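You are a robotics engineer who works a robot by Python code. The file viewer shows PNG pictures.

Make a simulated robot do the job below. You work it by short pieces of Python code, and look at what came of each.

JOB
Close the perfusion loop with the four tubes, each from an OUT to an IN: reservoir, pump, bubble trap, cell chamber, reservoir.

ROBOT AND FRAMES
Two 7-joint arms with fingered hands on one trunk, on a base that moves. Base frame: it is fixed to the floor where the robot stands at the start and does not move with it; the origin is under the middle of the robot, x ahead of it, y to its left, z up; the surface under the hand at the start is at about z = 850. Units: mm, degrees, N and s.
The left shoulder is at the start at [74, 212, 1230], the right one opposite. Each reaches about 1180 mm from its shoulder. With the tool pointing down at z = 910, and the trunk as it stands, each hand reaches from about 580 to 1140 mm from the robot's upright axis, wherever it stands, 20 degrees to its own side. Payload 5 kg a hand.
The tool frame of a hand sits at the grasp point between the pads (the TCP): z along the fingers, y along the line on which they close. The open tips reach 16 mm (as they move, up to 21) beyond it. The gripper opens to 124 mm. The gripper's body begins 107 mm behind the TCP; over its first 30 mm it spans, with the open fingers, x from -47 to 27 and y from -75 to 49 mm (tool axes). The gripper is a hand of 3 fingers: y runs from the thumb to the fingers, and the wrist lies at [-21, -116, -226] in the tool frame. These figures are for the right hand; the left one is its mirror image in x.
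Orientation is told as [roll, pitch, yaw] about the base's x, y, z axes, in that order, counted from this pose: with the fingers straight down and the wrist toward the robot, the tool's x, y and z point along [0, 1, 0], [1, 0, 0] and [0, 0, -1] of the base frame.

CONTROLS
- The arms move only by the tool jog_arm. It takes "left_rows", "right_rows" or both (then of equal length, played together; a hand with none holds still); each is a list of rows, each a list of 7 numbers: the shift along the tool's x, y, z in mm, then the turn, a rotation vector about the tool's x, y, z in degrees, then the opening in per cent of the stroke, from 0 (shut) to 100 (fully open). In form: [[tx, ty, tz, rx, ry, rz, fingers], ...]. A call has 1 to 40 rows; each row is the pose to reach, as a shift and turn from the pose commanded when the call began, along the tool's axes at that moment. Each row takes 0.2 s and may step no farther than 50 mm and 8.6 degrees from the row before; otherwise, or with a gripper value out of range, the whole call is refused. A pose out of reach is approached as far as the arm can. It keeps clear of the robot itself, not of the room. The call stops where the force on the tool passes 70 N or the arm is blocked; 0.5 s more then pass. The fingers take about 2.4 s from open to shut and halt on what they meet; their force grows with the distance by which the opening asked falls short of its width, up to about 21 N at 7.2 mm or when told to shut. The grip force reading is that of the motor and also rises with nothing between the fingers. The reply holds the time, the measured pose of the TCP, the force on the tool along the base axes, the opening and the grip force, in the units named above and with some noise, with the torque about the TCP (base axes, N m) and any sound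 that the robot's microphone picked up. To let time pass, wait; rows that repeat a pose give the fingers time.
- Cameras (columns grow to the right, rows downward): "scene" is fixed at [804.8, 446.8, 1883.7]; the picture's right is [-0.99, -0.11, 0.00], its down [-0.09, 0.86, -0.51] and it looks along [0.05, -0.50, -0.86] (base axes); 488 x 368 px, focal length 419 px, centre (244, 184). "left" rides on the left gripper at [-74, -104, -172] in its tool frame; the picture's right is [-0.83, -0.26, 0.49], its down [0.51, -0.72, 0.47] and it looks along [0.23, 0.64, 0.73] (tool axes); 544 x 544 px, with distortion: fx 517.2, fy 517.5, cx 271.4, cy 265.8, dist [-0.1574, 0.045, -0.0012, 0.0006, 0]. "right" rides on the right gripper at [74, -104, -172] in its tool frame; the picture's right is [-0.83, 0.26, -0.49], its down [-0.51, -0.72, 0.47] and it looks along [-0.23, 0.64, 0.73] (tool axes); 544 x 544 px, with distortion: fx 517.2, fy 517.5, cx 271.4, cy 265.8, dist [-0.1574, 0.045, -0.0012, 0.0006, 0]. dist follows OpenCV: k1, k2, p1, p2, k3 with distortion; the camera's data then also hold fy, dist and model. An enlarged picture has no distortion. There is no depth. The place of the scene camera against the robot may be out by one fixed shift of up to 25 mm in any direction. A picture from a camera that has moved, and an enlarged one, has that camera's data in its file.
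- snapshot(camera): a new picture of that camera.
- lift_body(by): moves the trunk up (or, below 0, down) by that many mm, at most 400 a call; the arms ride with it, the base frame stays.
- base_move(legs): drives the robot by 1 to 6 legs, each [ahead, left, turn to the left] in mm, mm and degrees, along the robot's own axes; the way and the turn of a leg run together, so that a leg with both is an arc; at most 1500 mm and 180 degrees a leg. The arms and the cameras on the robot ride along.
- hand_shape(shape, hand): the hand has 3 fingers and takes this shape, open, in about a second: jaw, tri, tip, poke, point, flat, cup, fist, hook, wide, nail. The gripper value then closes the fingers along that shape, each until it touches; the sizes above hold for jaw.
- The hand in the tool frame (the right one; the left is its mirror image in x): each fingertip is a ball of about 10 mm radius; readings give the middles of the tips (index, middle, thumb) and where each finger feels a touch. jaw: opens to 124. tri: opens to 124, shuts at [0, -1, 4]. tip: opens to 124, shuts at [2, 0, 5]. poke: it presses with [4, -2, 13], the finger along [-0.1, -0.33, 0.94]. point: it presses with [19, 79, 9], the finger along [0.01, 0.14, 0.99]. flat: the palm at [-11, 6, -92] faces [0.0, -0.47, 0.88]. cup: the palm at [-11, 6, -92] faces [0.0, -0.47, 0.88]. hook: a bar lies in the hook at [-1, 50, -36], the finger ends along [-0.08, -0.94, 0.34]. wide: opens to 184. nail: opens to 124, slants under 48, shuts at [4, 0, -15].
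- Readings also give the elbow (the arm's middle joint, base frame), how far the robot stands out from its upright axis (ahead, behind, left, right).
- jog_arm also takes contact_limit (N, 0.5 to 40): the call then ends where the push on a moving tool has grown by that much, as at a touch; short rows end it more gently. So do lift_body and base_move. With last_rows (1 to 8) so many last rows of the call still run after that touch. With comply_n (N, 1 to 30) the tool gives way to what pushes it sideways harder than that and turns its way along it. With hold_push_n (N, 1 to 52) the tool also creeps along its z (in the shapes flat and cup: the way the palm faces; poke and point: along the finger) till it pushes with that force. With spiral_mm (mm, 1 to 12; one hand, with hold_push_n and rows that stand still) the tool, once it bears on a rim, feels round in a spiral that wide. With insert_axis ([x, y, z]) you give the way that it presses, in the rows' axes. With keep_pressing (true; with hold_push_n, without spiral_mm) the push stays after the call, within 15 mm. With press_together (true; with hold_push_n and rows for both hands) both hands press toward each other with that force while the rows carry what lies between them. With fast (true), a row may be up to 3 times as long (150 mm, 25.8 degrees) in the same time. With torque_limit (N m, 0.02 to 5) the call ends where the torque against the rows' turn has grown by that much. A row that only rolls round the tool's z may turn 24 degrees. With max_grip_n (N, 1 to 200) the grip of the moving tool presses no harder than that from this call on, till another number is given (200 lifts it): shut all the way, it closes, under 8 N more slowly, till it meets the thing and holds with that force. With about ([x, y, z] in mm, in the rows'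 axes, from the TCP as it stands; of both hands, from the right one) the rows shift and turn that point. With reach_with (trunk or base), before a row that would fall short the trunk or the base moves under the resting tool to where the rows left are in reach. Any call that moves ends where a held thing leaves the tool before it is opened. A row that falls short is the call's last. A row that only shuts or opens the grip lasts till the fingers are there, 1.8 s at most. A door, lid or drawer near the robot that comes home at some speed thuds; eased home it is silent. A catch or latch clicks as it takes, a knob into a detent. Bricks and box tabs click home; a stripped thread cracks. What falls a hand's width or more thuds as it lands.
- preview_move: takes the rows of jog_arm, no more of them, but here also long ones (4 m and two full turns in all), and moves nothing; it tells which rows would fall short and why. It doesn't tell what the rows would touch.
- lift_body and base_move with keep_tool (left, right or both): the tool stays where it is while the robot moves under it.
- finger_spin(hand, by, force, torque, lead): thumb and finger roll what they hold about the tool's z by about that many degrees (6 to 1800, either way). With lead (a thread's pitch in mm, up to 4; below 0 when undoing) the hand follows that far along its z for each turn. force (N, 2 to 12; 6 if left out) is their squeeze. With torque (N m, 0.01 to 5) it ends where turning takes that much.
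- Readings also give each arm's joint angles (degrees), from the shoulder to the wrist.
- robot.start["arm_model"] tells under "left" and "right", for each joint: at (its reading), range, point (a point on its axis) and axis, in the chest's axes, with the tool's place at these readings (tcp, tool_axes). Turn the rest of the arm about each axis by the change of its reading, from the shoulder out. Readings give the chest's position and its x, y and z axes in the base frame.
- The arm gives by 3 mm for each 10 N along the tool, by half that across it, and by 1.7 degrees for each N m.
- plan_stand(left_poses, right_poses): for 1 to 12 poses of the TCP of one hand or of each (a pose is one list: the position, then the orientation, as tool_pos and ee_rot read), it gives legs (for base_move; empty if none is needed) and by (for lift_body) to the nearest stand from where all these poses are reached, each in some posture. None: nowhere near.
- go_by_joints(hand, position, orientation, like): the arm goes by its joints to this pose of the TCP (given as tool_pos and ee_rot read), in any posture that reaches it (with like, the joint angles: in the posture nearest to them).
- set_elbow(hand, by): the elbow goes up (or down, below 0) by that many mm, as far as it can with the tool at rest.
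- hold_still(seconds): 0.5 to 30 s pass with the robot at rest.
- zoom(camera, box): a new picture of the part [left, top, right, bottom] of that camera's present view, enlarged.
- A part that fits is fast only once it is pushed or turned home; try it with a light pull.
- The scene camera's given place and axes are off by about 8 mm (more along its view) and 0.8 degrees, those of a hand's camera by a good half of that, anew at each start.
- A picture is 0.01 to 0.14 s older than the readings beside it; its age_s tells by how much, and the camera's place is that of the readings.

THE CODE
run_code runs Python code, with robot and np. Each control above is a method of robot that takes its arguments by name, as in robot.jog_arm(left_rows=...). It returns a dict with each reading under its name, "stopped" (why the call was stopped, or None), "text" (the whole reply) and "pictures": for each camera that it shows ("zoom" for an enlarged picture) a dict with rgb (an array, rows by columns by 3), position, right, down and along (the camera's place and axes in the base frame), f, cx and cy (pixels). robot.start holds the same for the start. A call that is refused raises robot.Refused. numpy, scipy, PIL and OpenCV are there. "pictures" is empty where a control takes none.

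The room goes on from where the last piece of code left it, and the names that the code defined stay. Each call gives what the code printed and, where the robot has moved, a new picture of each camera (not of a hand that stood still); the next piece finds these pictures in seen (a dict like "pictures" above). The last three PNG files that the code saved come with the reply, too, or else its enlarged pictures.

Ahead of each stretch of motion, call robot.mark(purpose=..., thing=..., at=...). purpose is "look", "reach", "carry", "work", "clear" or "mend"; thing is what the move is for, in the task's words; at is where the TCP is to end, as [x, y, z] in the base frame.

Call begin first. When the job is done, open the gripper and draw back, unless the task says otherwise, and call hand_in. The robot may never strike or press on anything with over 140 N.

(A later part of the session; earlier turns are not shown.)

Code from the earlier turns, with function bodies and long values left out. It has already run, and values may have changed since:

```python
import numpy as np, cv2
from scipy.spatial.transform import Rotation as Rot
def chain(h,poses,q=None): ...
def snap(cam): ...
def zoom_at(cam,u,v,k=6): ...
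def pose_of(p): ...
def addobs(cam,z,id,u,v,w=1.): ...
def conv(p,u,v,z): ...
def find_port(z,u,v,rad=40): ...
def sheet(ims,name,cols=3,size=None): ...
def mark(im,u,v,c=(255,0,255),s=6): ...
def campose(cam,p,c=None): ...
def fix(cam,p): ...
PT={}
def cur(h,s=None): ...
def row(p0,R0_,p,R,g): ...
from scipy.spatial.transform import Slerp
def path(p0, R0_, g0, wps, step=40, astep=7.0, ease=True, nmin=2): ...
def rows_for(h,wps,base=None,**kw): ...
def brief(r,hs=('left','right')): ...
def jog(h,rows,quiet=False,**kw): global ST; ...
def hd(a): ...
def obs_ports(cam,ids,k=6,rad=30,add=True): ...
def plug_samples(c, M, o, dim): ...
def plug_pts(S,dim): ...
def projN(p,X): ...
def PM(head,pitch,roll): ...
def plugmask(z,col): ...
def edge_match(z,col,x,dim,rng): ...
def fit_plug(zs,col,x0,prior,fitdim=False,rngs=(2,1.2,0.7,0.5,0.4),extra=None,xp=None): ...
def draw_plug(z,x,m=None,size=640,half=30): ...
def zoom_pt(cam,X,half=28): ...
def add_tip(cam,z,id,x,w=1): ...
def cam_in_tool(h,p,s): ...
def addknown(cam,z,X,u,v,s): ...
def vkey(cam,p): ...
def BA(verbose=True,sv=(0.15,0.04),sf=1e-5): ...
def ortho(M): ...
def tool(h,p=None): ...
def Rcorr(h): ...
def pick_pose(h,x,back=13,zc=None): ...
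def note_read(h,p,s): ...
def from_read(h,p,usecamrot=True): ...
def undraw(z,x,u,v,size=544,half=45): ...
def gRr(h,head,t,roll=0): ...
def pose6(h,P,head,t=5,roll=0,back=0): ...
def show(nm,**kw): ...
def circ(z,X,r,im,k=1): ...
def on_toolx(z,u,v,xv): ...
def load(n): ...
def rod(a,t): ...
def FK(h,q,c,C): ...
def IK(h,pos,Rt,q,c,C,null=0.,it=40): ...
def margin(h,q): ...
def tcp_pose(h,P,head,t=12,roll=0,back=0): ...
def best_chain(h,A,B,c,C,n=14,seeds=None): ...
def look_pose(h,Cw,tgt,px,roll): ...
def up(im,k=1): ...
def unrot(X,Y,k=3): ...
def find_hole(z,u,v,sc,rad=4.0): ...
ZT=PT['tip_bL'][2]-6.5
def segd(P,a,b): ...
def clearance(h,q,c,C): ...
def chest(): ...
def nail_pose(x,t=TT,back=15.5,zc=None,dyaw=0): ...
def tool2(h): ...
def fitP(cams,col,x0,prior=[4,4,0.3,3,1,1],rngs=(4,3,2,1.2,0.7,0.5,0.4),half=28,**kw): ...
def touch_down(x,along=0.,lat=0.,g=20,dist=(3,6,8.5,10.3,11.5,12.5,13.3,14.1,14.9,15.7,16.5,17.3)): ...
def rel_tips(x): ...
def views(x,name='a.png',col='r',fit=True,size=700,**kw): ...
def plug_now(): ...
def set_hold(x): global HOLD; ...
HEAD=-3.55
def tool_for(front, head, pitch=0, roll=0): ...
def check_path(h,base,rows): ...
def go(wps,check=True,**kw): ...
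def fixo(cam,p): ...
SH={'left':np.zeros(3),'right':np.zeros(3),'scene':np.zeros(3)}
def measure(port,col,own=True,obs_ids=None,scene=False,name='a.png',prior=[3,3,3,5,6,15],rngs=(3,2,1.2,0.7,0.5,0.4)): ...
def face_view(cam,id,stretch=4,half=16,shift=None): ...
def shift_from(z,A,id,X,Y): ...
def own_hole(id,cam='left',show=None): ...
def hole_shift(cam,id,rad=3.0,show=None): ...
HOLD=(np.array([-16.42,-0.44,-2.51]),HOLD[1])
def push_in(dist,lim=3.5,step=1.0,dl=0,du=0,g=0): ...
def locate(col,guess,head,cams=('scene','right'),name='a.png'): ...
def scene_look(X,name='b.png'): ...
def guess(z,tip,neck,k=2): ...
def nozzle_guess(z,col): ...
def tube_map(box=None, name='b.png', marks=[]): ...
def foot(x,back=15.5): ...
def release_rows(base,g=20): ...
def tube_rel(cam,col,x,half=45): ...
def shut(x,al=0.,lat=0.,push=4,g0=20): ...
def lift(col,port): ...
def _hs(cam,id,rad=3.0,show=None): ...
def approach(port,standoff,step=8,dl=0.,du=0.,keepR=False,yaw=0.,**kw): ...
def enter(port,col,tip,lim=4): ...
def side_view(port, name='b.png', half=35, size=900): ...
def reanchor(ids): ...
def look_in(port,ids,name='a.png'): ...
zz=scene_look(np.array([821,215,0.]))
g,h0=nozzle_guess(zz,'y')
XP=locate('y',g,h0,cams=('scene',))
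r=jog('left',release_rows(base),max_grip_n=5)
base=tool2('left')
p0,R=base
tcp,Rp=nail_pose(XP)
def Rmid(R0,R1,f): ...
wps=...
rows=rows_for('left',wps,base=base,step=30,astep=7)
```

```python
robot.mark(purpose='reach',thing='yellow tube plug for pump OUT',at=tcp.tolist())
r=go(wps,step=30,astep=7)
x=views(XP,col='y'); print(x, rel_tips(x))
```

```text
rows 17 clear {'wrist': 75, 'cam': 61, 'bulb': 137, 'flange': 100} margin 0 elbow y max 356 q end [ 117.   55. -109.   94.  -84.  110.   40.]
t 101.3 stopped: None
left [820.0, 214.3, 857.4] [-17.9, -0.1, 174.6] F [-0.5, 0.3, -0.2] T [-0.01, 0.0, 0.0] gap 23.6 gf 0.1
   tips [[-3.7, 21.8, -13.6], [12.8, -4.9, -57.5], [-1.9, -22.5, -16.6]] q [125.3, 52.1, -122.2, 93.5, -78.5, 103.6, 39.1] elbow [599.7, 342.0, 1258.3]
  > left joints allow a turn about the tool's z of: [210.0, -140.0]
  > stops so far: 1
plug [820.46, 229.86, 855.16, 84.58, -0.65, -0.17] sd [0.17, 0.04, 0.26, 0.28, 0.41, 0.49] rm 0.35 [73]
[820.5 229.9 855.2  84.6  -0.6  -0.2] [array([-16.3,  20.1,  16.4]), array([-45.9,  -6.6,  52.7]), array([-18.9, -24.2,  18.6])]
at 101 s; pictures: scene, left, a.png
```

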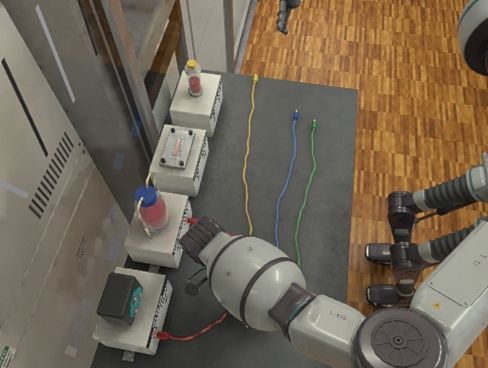

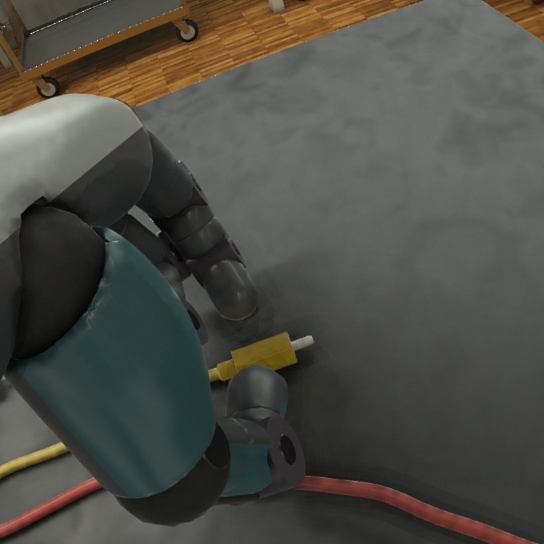

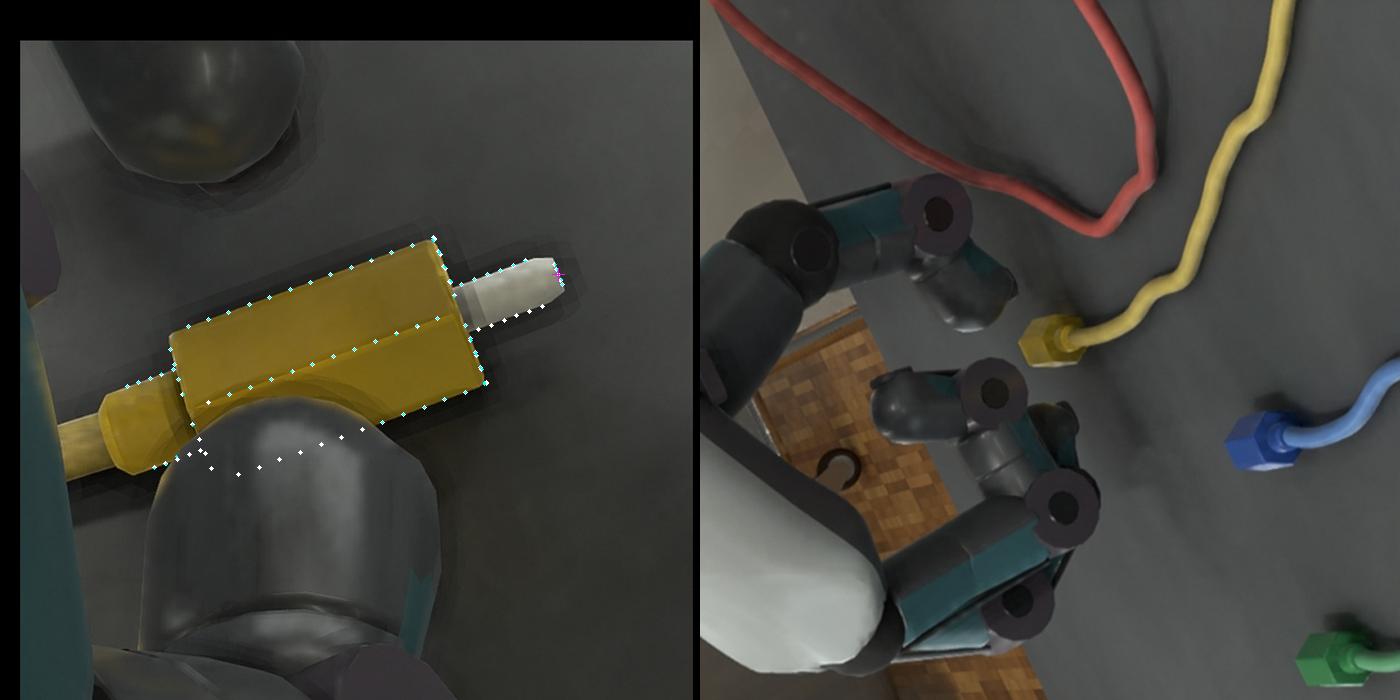

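```python
r=touch_down(x,1.5,2.0)
x=views(x,col='y'); print(x, rel_tips(x))
```

```text
t 103.7 stopped: stopped in row 9 (left hand): the force on the tool changed by as much as was asked; the commanded pose now lies on the row's line, as far along as the tool got
left [818.4, 216.1, 846.3] [-17.8, 0.0, 174.6] F [-0.1, 0.0, 1.4] T [0.0, -0.03, 0.02] gap 23.8 gf 0.0
   tips [[-3.7, 21.8, -13.6], [12.8, -4.9, -57.5], [-3.4, -22.3, -16.2]] q [125.5, 51.8, -123.5, 93.4, -78.5, 102.2, 38.9] elbow [598.8, 338.2, 1256.1]
  > left_touch: [-, -, [2.7, -14.9, -6.7]]
  > left joints allow a turn about the tool's z of: [210.0, -140.0]
  > stops so far: 1
  > stopped in row 9 (left hand): the force on the tool changed by as much as was asked; the commanded pose now lies on the row's line, as far along as the tool got
plug [821.08, 230.52, 854.98, 84.85, -1.0, -0.1] sd [0.19, 0.04, 0.29, 0.28, 0.41, 0.46] rm 0.39 [81]
[821.1 230.5 855.   84.8  -1.   -0.1] [array([-14.6,  22.3,   4. ]), array([-44.6,  -4.3,  40.2]), array([-16. , -21.8,   6.3])]
at 104 s; pictures: scene, left, a.png
```

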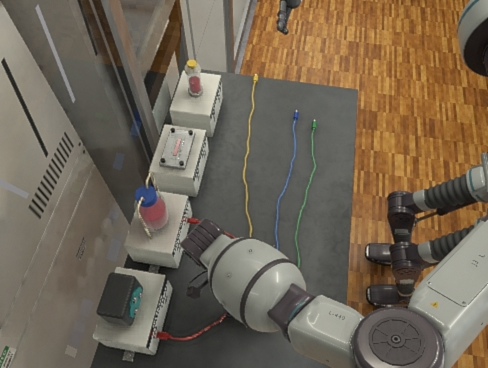

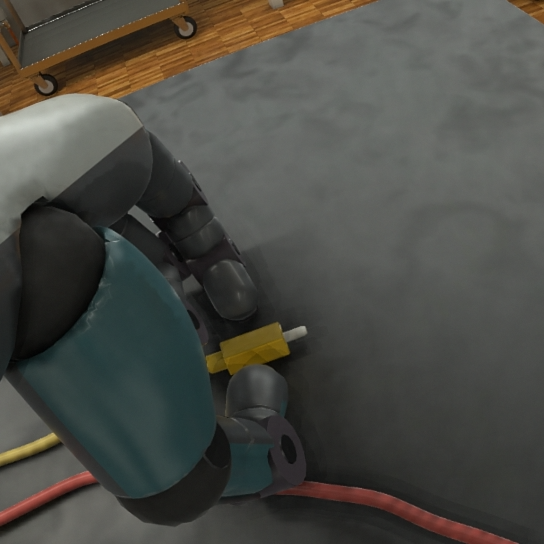

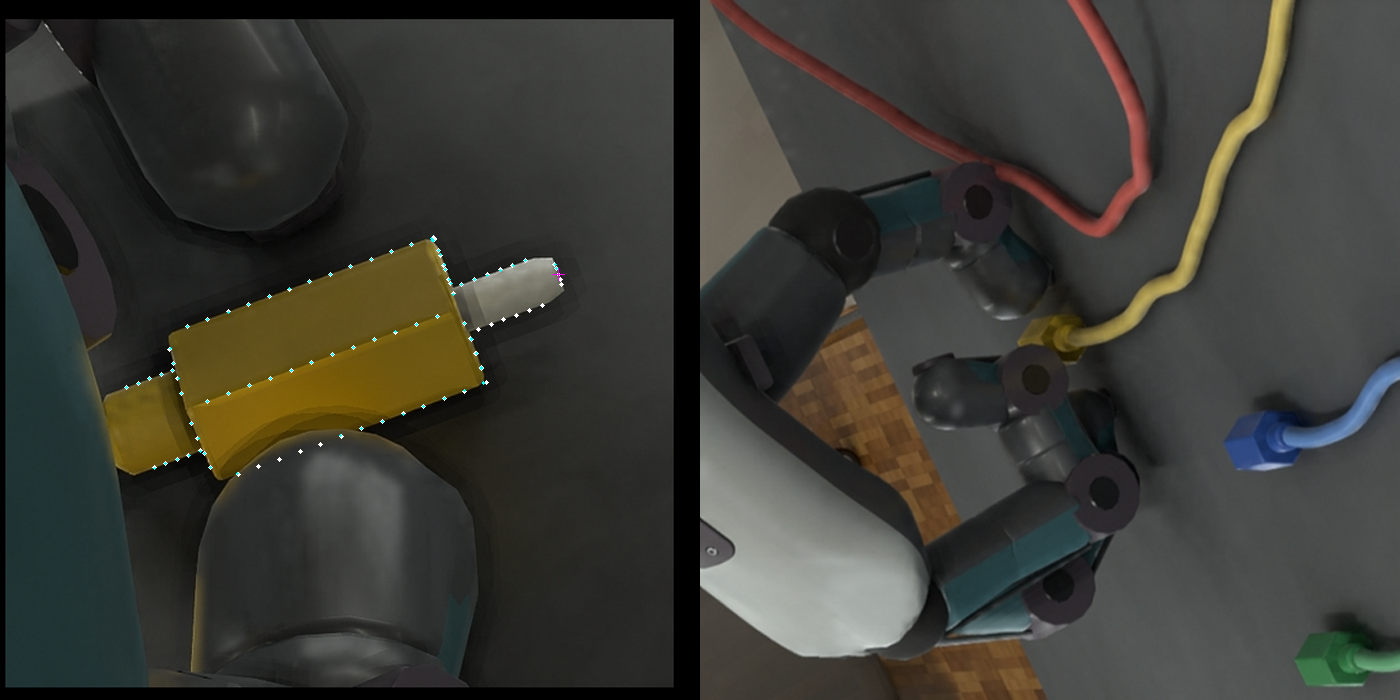

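```python
r=shut(x,-0.7,0.,push=4,g0=20)
x=views(x,col='y',prior=[3,3,2,6,8,20]); set_hold(x); print(x, rel_tips(x))
```

```text
t 105.4 stopped: None
left [818.7, 216.8, 844.9] [-17.8, 0.0, 174.6] F [1.1, 0.5, 3.8] T [-0.05, -0.05, 0.03] gap 8.9 gf 4.7
   tips [[-5.7, 12.0, -15.0], [13.4, -3.8, -57.3], [-3.4, -18.2, -17.4]] q [125.4, 51.8, -123.5, 93.3, -78.6, 102.1, 38.9] elbow [598.6, 338.1, 1250.8]
  > left_mean force: [0.92, -0.21, 3.89]
  > left_touch: [[-3.8, 4.7, -11.0], -, [0.1, -9.4, -8.1]]
  > right_mean force: [-0.08, 0.08, 0.13]
  > left joints allow a turn about the tool's z of: [210.0, -140.0]
  > stops so far: 1
plug [822.52, 230.04, 854.78, 82.53, -2.02, -0.01] sd [0.3, 0.04, 0.49, 0.35, 0.57, 0.53] rm 0.52 [76]
in tool: front [-16.78, -2.18, -5.59] t_eff 19.9 yaw -2.0
[822.5 230.  854.8  82.5  -2.   -0. ] [array([-14.1,  13.7,   5.1]), array([-45.9,  -3.1,  38.4]), array([-16. , -16.6,   6.6])]
at 105 s; pictures: scene, left, a.png
```

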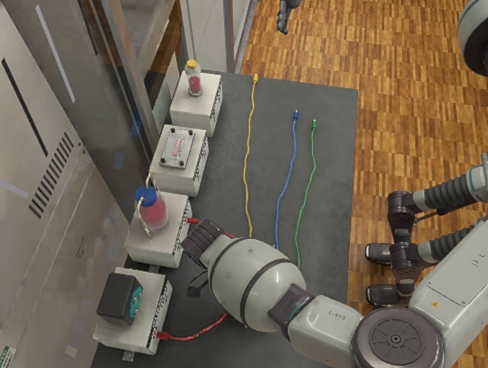

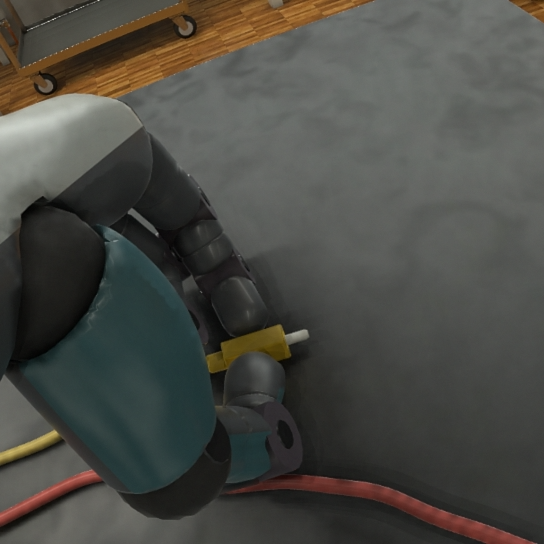

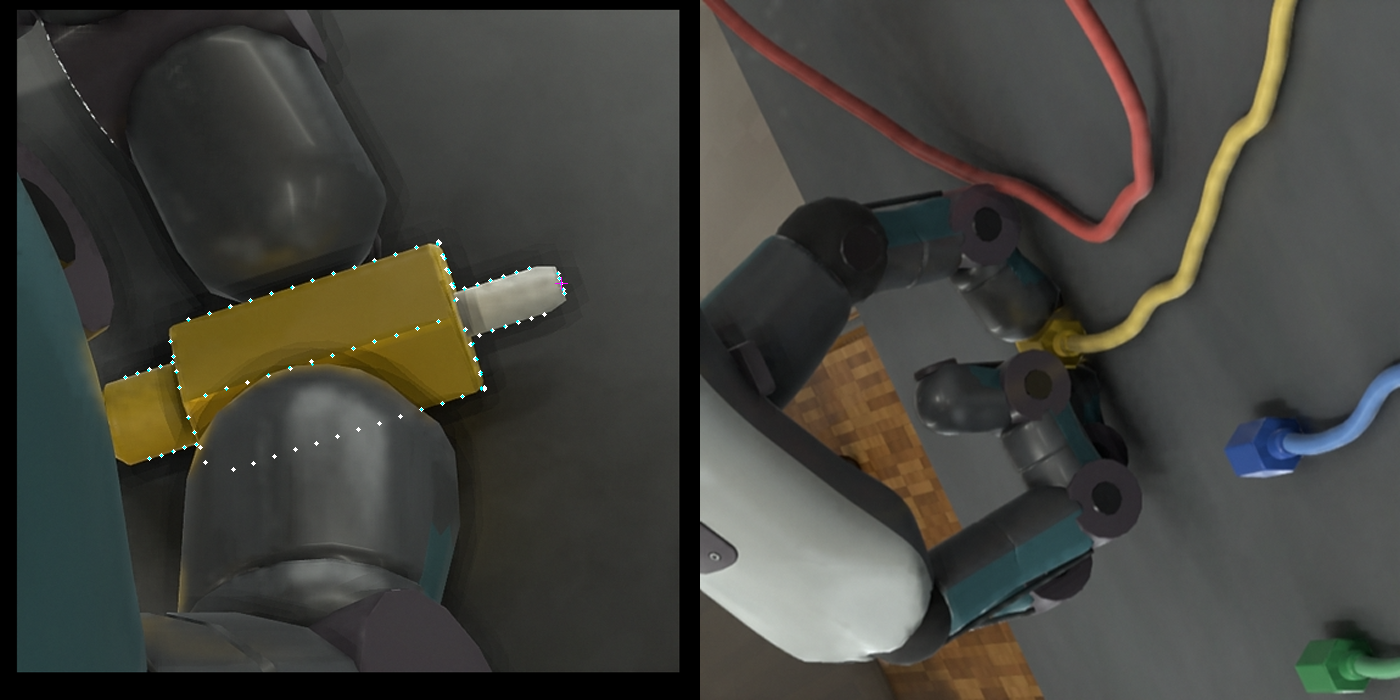

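```python
x=lift('y','pumpOUT'); print(x)
```

```text
t 106.7 stopped: None
left [818.0, 215.6, 871.5] [-17.8, -0.1, 174.5] F [-0.5, 0.4, 1.1] T [-0.04, -0.04, -0.02] gap 6.1 gf 3.5
   tips [[-6.5, 10.6, -14.5], [13.1, -4.3, -65.2], [-2.8, -17.7, -16.9]] q [127.3, 52.8, -122.6, 94.7, -77.9, 104.5, 39.3] elbow [589.9, 343.0, 1264.3]
  > left_touch: [[-2.6, 3.1, -9.6], -, [-2.8, -9.1, -11.3]]
  > left joints allow a turn about the tool's z of: [210.0, -140.0]
  > stops so far: 1
plug [820.78, 230.07, 879.84, 83.69, -1.2, -2.27] sd [0.36, 0.05, 0.59, 0.42, 0.65, 0.65] rm 0.53 [60]
in tool: front [-16.24, -2.33, -4.13] t_eff 19.1 yaw -0.8
[array([-12.8,  12.7,   6.6]), array([-47.7,  -2.7,  48.1]), array([-16.7, -15.6,   7.7])]
[820.8 230.1 879.8  83.7  -1.2  -2.3]
at 107 s; pictures: scene, left, a.png
```

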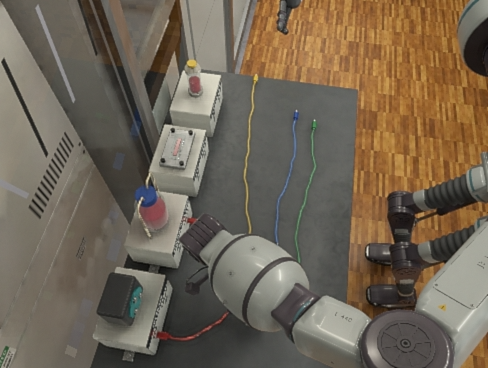

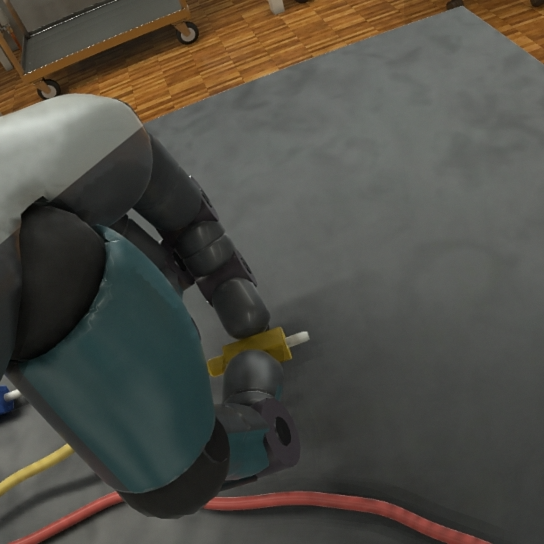

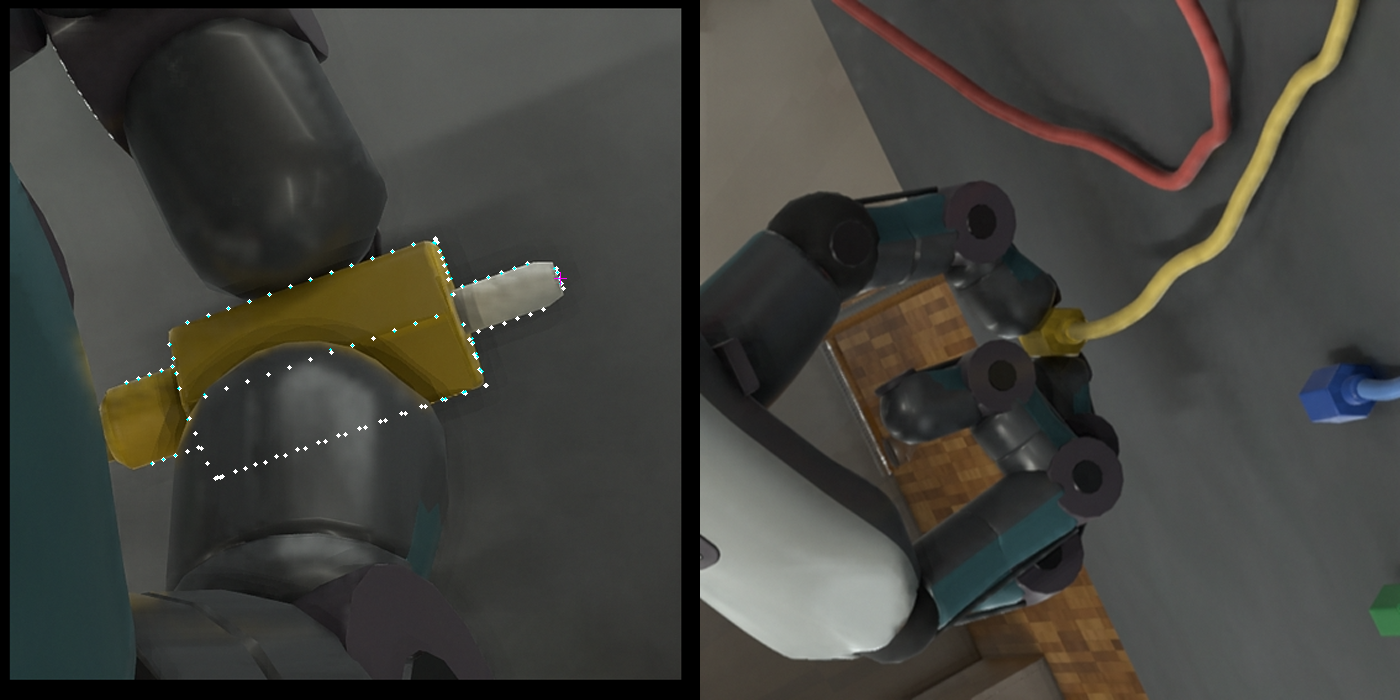

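```python
port='pumpOUT'; col='y'
wps=[tool_for([848,240,896],62)+(0,),tool_for([900,230,898],27)+(0,),tool_for([950,211,893],3)+(0,),tool_for(PT[port]-(9+22)*hd(HEAD),HEAD)+(0,)]
r=go(wps,step=22,astep=6.5,max_grip_n=10)
x,tip=measure(port,col,obs_ids=['resIN','cellIN'])
```

```text
rows 17 clear {'wrist': 97, 'cam': 58, 'bulb': 199, 'flange': 120} margin 9 elbow y max 359 q end [ 135.   54. -132.  104. -125.   80.  -27.]
t 110.5 stopped: None
left [977.2, 209.0, 881.4] [-19.4, 0.2, 87.4] F [0.3, 0.0, -0.5] T [0.01, -0.01, 0.02] gap 4.4 gf 3.9
   tips [[-5.8, 10.0, -13.8], [13.9, -1.9, -71.0], [-2.8, -16.5, -15.8]] q [129.4, 55.9, -123.9, 103.5, -127.6, 83.1, -29.0] elbow [569.9, 359.2, 1274.1]
  > left_touch: [[-2.2, 2.9, -7.9], -, [-2.5, -9.2, -11.3]]
  > left joints allow a turn about the tool's z of: [110.0, -230.0]
  > stops so far: 1
obs shifts [([0.66, 0.13, 1.07], np.float64(3.0)), ([0.39, 0.25, 1.04], np.float64(3.2))]
own shift [1.51, -1.18, -0.38] 0.0
tip (ahead,left,up) from hole [-19.87, 0.04, 1.56] yaw -0.4 pitch 5.1 roll -2.5 sd [0.04, 0.07, 0.06, 0.26, 0.32, 0.57] rm 0.5 [61, 31]
in tool: front [-15.86, -1.83, -3.37] t_eff 14.4 yaw -1.5
at 111 s; pictures: scene, left, a.png
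```

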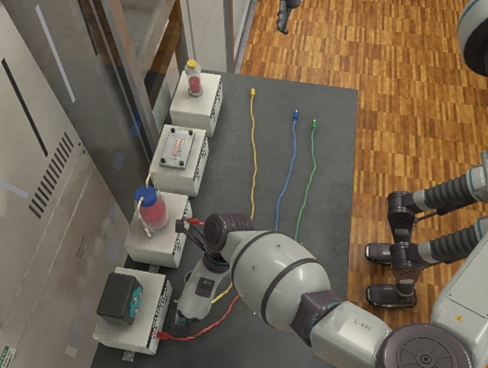

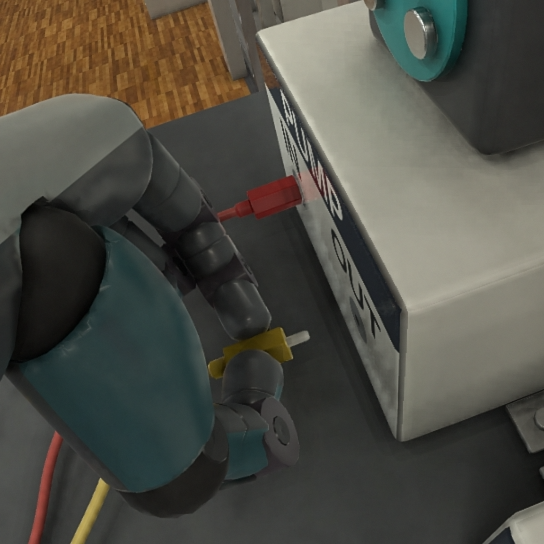

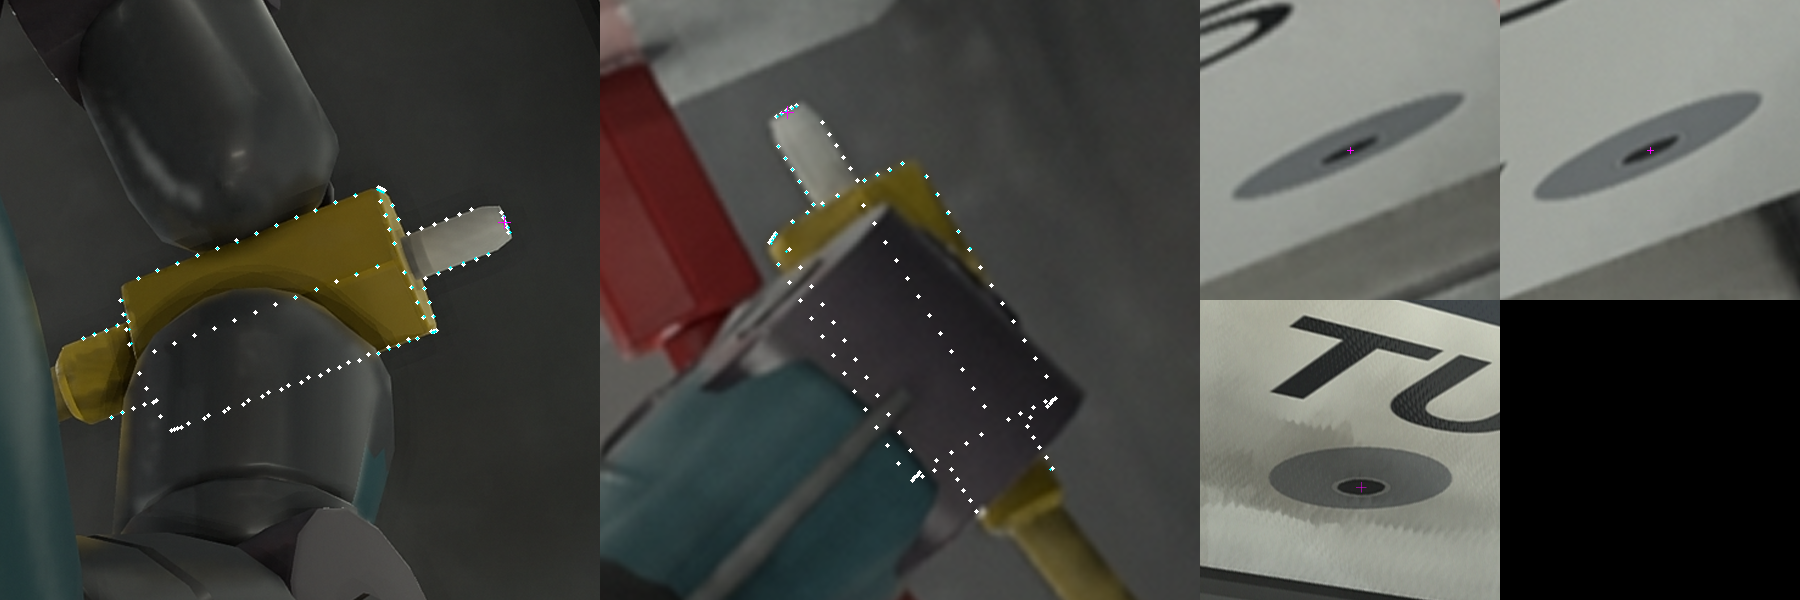

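```python
def approach(port,standoff,step=8,dl=0.,du=0.,keepR=False,yaw=0.,pitch=0.,roll=0.,**kw):
    tp,tR=tool('left'); F=PM(HEAD,0,0)
    R=tR if keepR else tool_for(PT[port],HEAD+yaw,pitch,roll)[1]
    p=PT[port]+F@[-standoff,dl,du]-R@(HOLD[0]+9*HOLD[1][:,0])-SH['left']
    return jog('left',rows_for('left',[(p,R,0)],base=(tp,tR),step=step,astep=2),**kw)
r=approach(port,11,yaw=-0.3,pitch=1.0)
x,tip=measure(port,col,obs_ids=['resIN','cellIN'])
```

```text
t 112.1 stopped: None
left [983.9, 208.6, 878.7] [-15.4, -0.1, 87.0] F [-0.6, 0.2, -0.8] T [-0.03, 0.0, 0.02] gap 4.5 gf 4.2
   tips [[-5.8, 10.0, -13.8], [13.4, -2.9, -68.5], [-2.7, -17.2, -15.8]] q [129.3, 54.0, -123.4, 100.3, -123.9, 83.9, -33.5] elbow [580.7, 351.4, 1273.8]
  > left_touch: [[-1.7, 3.6, -8.0], -, [-2.7, -9.6, -11.1]]
  > left joints allow a turn about the tool's z of: [100.0, -230.0]
  > stops so far: 1
obs shifts [([0.64, 0.14, 1.07], np.float64(3.0)), ([0.44, 0.22, 1.0], np.float64(3.4))]
own shift [0.44, -0.84, -0.46] 0.0
tip (ahead,left,up) from hole [-12.28, 0.49, -0.97] yaw -0.6 pitch 1.0 roll -2.0 sd [0.04, 0.07, 0.06, 0.23, 0.23, 0.56] rm 0.64 [65, 32]
in tool: front [-16.06, -2.2, -4.06] t_eff 14.4 yaw -1.3
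at 112 s; pictures: scene, left, a.png
```

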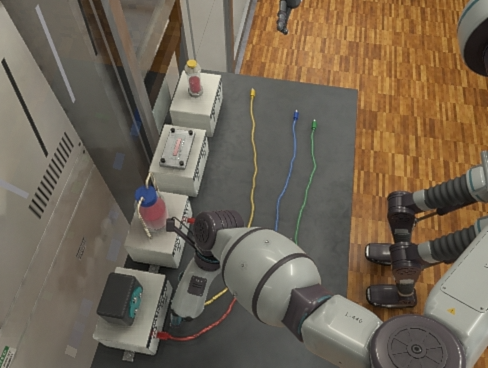

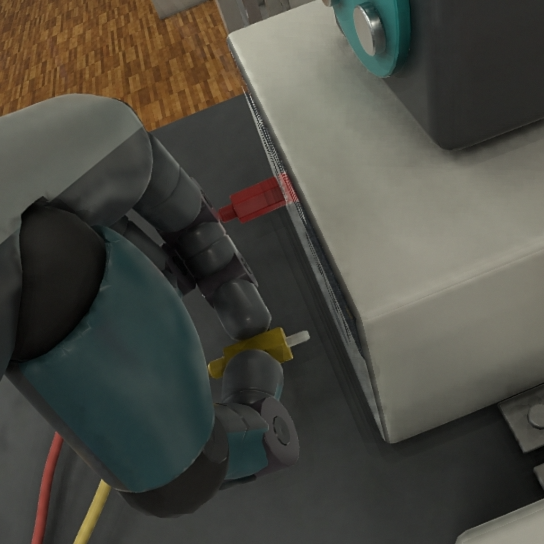

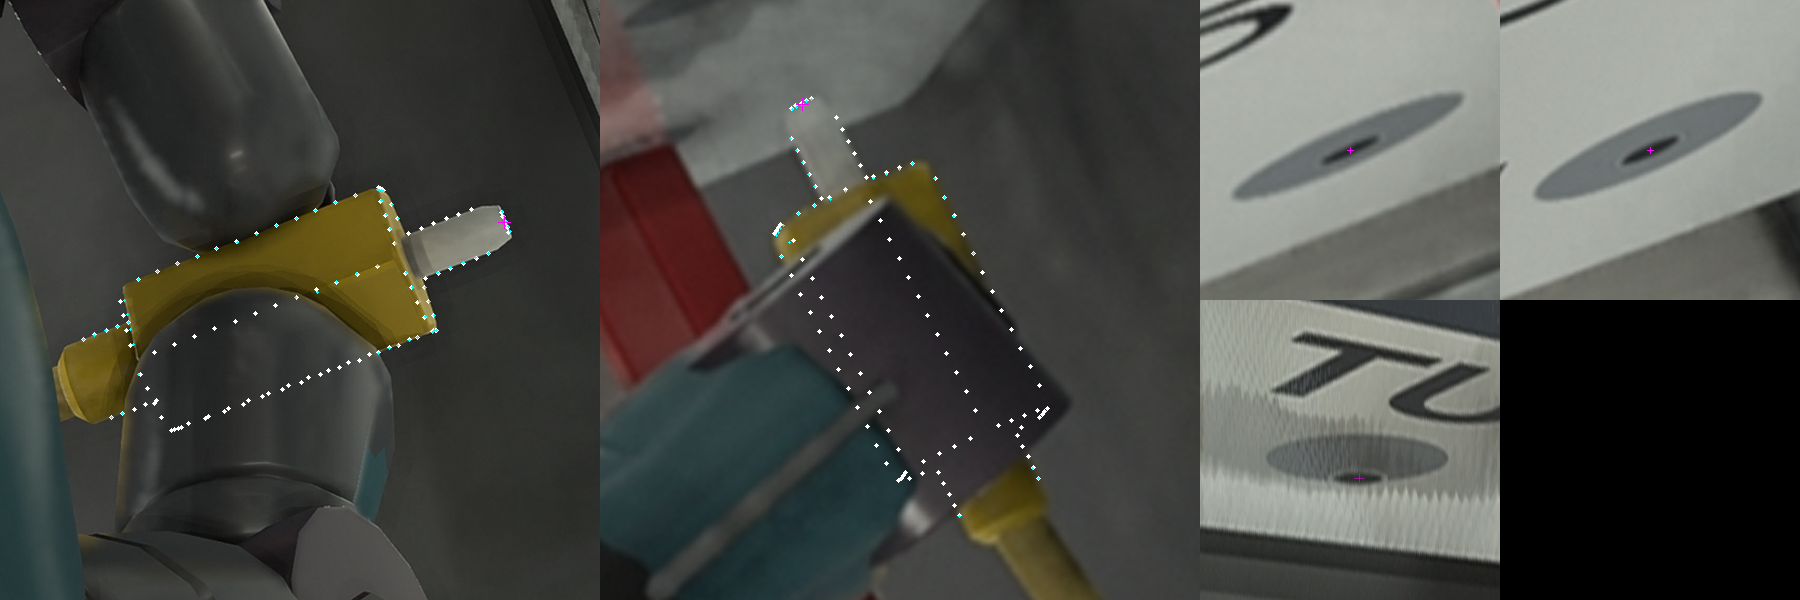

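```python
side_view(port,'b.png')
r=enter(port,col,np.array([tip[0],0.35,-0.8]))
look_in(port,['resIN','cellIN'])
```

```text
t 115.0 stopped: stopped in row 11 (left hand): the force on the tool changed by as much as was asked; the commanded pose now lies on the row's line, as far along as the tool got
left [1000.7, 207.0, 880.9] [-15.4, -0.1, 87.0] F [-0.7, -1.0, 0.3] T [-0.01, 0.02, 0.0] gap 4.1 gf 9.7
   tips [[-5.8, 10.0, -13.8], [11.7, -2.7, -70.8], [-1.5, -16.2, -15.9]] q [129.0, 52.4, -123.1, 97.7, -123.1, 83.2, -34.5] elbow [594.3, 343.0, 1275.6]
  > left_touch: [[-4.4, 2.4, -7.7], -, [-3.0, -9.0, -10.7]]
  > left joints allow a turn about the tool's z of: [100.0, -230.0]
  > stops so far: 1
  > stopped in row 11 (left hand): the force on the tool changed by as much as was asked; the commanded pose now lies on the row's line, as far along as the tool got
moved [16.9 -0.6  2.2] by cam [16.7 -1.7  2.5] standoff was 12.3
anchor [[0.66, 0.13, 1.08], [0.45, 0.22, 1.02]]
at 115 s; pictures: scene, left, b.png, a.png
```

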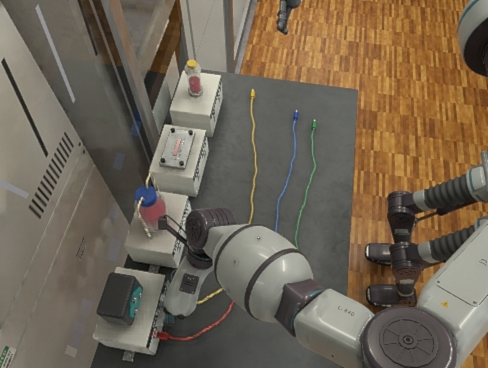

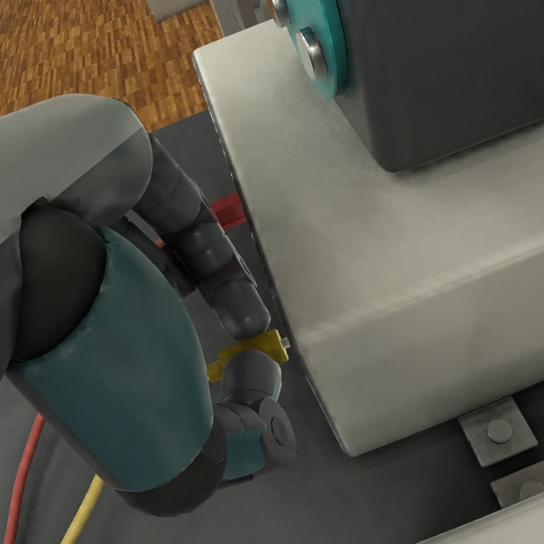

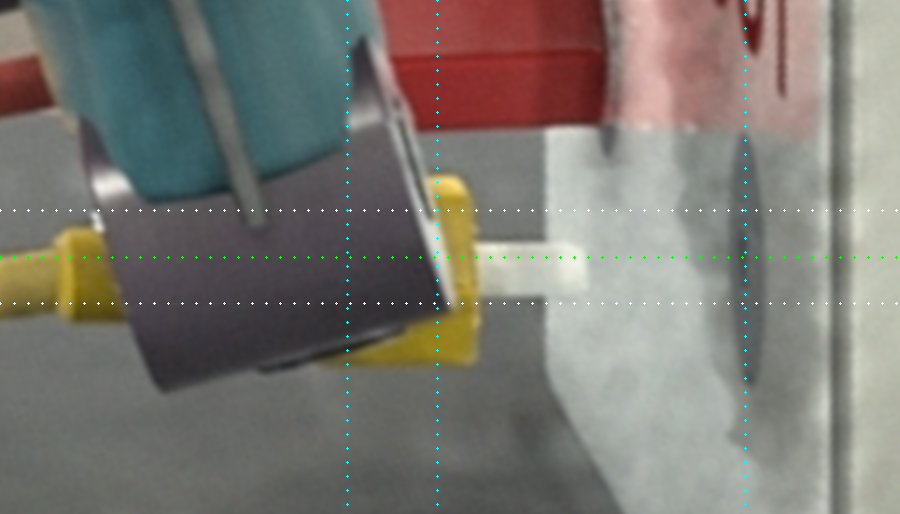

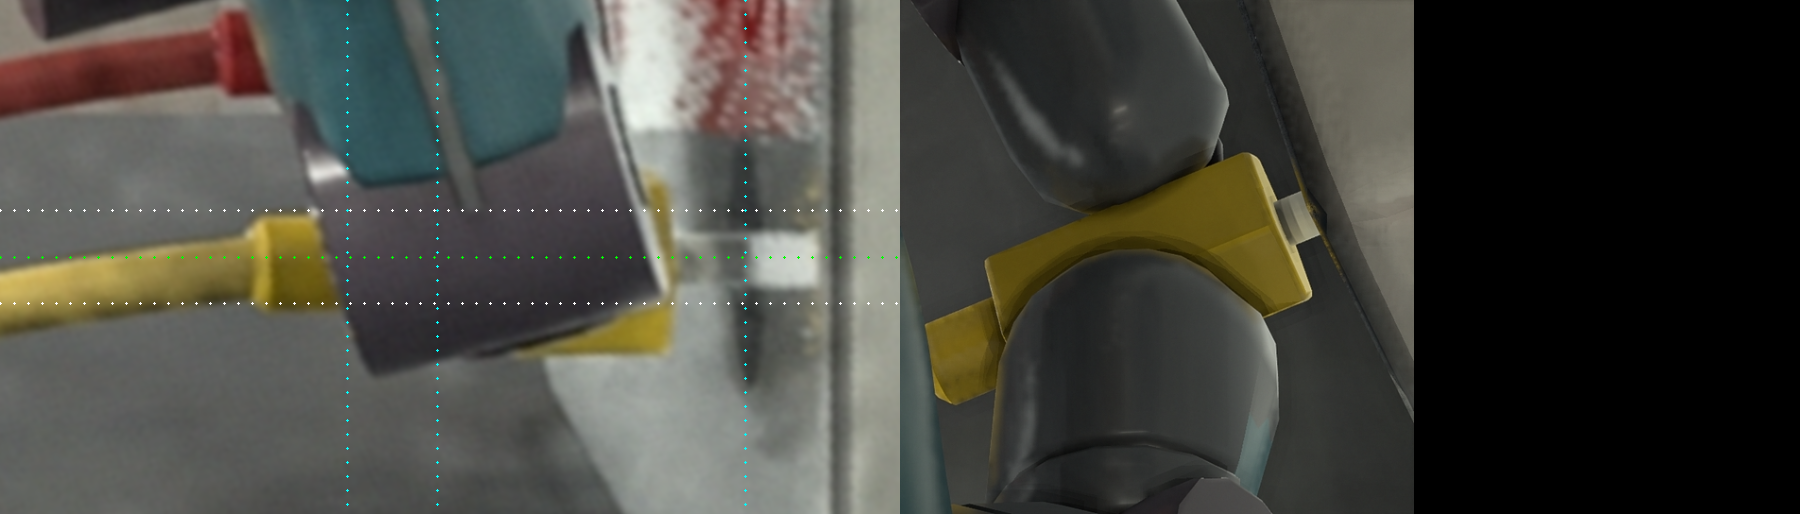

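```python
def push_in(dist,lim=3.5,step=1.0,dl=0,du=0,g=0,**kw):
    tp,tR=tool2('left'); F=PM(HEAD,0,0); n=int(np.ceil(abs(dist)/step))
    rows=[row(tp,tR,tp+F@[dist*(i+1)/n,dl*min(1,(i+1)/2),du*min(1,(i+1)/2)],tR,g) for i in range(n)]
    a=cur('left')[0]; r=jog('left',rows,**({'contact_limit':lim} if lim else {}),**kw); print('moved',F.T@(cur('left')[0]-a),'by cam',F.T@(tool('left')[0]-tp)); return r
r=push_in(10,lim=11,step=1.25,du=0.5,max_grip_n=21)
look_in(port,['resIN','cellIN'])
```

```text
t 117.1 stopped: stopped in row 8 (left hand): the force on the tool changed by as much as was asked; the commanded pose now lies on the row's line, as far along as the tool got
left [1004.6, 206.5, 879.5] [-15.2, -0.1, 87.3] F [-3.2, 2.2, -2.0] T [0.0, 0.01, 0.03] gap 2.8 gf 21.1
   tips [[-7.9, 9.8, -13.6], [11.7, -2.7, -70.8], [-0.6, -14.0, -16.3]] q [128.6, 52.0, -122.8, 96.7, -122.8, 83.1, -34.9] elbow [597.0, 338.4, 1275.8]
  > left_touch: [[-9.5, 3.3, -6.9], -, [-5.6, -8.8, -8.4]]
  > left joints allow a turn about the tool's z of: [100.0, -230.0]
  > stops so far: 1
  > stopped in row 8 (left hand): the force on the tool changed by as much as was asked; the commanded pose now lies on the row's line, as far along as the tool got
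moved [ 3.9 -0.3 -1.4] by cam [ 3.4  1.  -0.7]
anchor [[0.65, 0.13, 1.06], [0.43, 0.23, 1.02]]
at 117 s; pictures: scene, left, a.png
```

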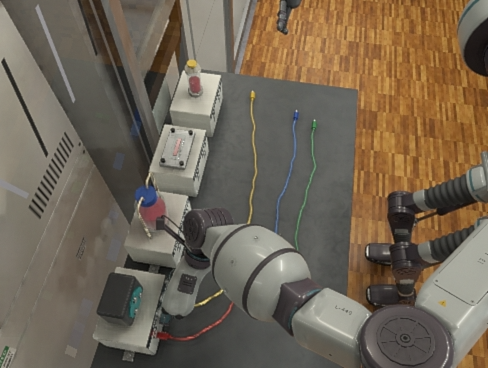

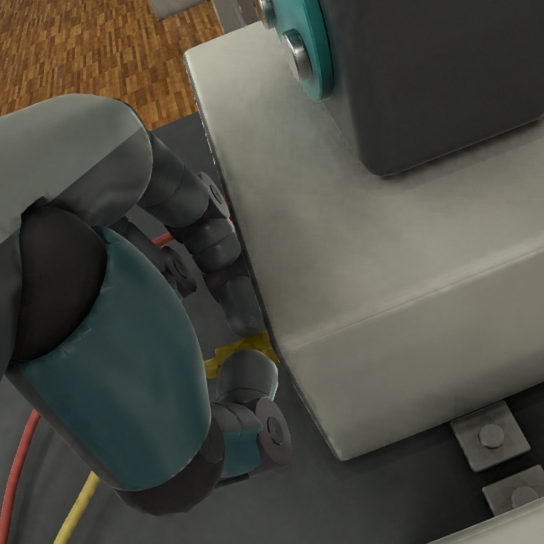

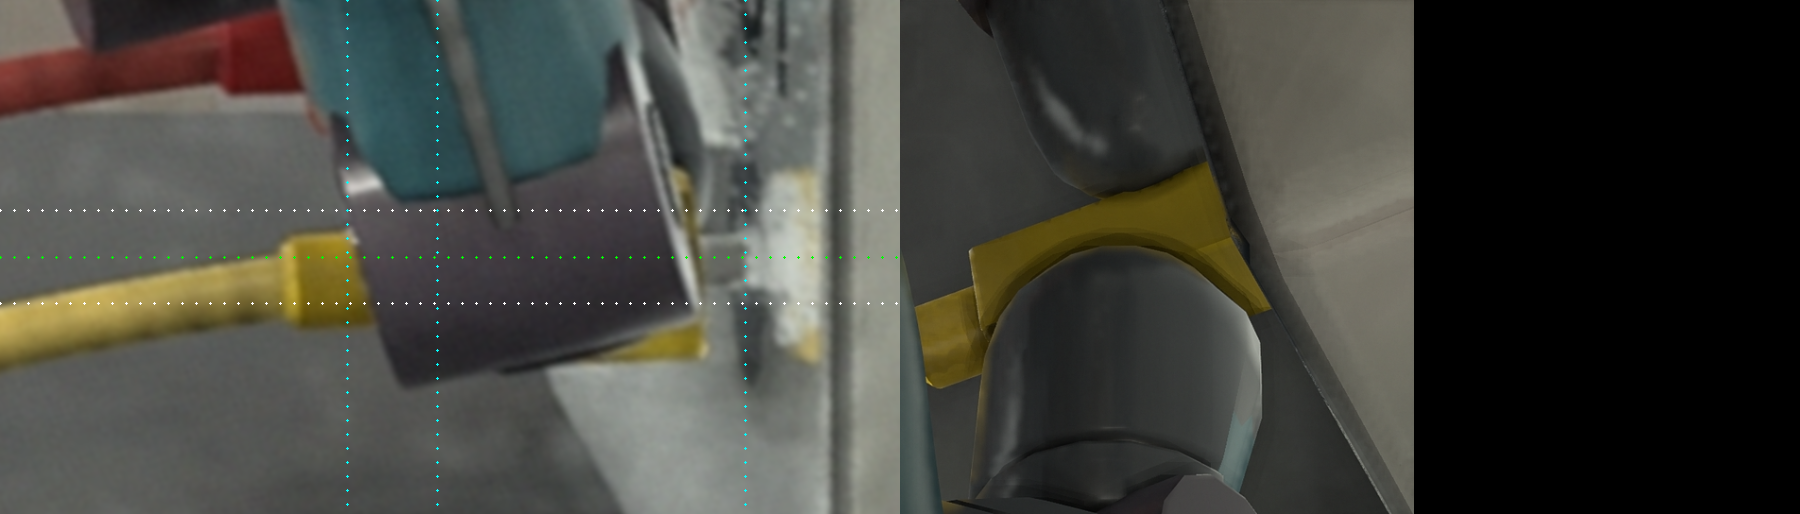

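```python
z=zoom_pt('scene',PT[port]+[-15,10,15],45); zl=zoom_at('left',235,270,2.5)
sheet([cv2.resize(z['rgb'],(930,700),interpolation=cv2.INTER_CUBIC),cv2.resize(zl['rgb'],(700,700),interpolation=cv2.INTER_CUBIC)],'a.png',2)
```

```text
at 117 s; pictures: a.png
```

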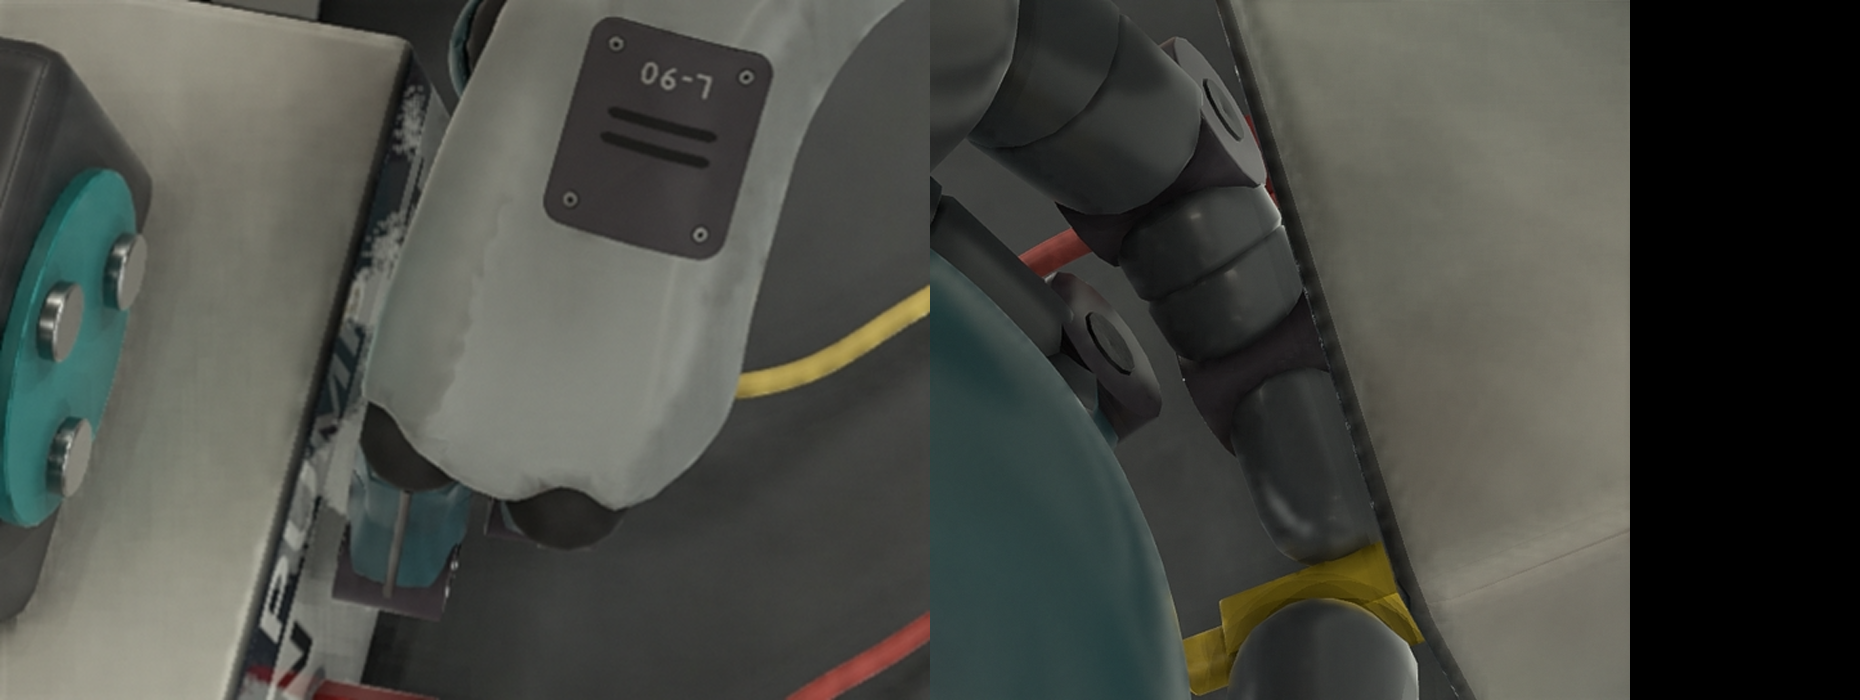

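```python
r=push_in(8.5,lim=12,step=1.1,du=1.2,dl=0.4)
look_in(port,['resIN','cellIN'])
```

```text
t 119.3 stopped: stopped in row 8 (left hand): the force on the tool changed by as much as was asked; the commanded pose now lies on the row's line, as far along as the tool got
left [1006.2, 208.2, 880.1] [-15.1, -0.2, 87.4] F [-6.2, -0.2, -0.6] T [0.05, -0.05, 0.1] gap 2.8 gf 21.6
   tips [[-7.9, 9.8, -13.6], [11.7, -2.7, -70.8], [-2.4, -16.3, -16.2]] q [128.3, 51.6, -122.5, 96.1, -122.7, 83.2, -34.9] elbow [603.3, 333.0, 1273.3]
  > left_touch: [[-9.2, 4.3, -6.9], -, [-6.4, -8.9, -9.7]]
  > left joints allow a turn about the tool's z of: [100.0, -230.0]
  > heard: snap
  > stops so far: 1
  > stopped in row 8 (left hand): the force on the tool changed by as much as was asked; the commanded pose now lies on the row's line, as far along as the tool got
moved [1.5 1.8 0.6] by cam [ 0.6 -0.5 -0.4]
anchor [[1.44, 0.35, 2.53], [1.28, 0.31, 1.95]]
at 119 s; pictures: scene, a.png
```

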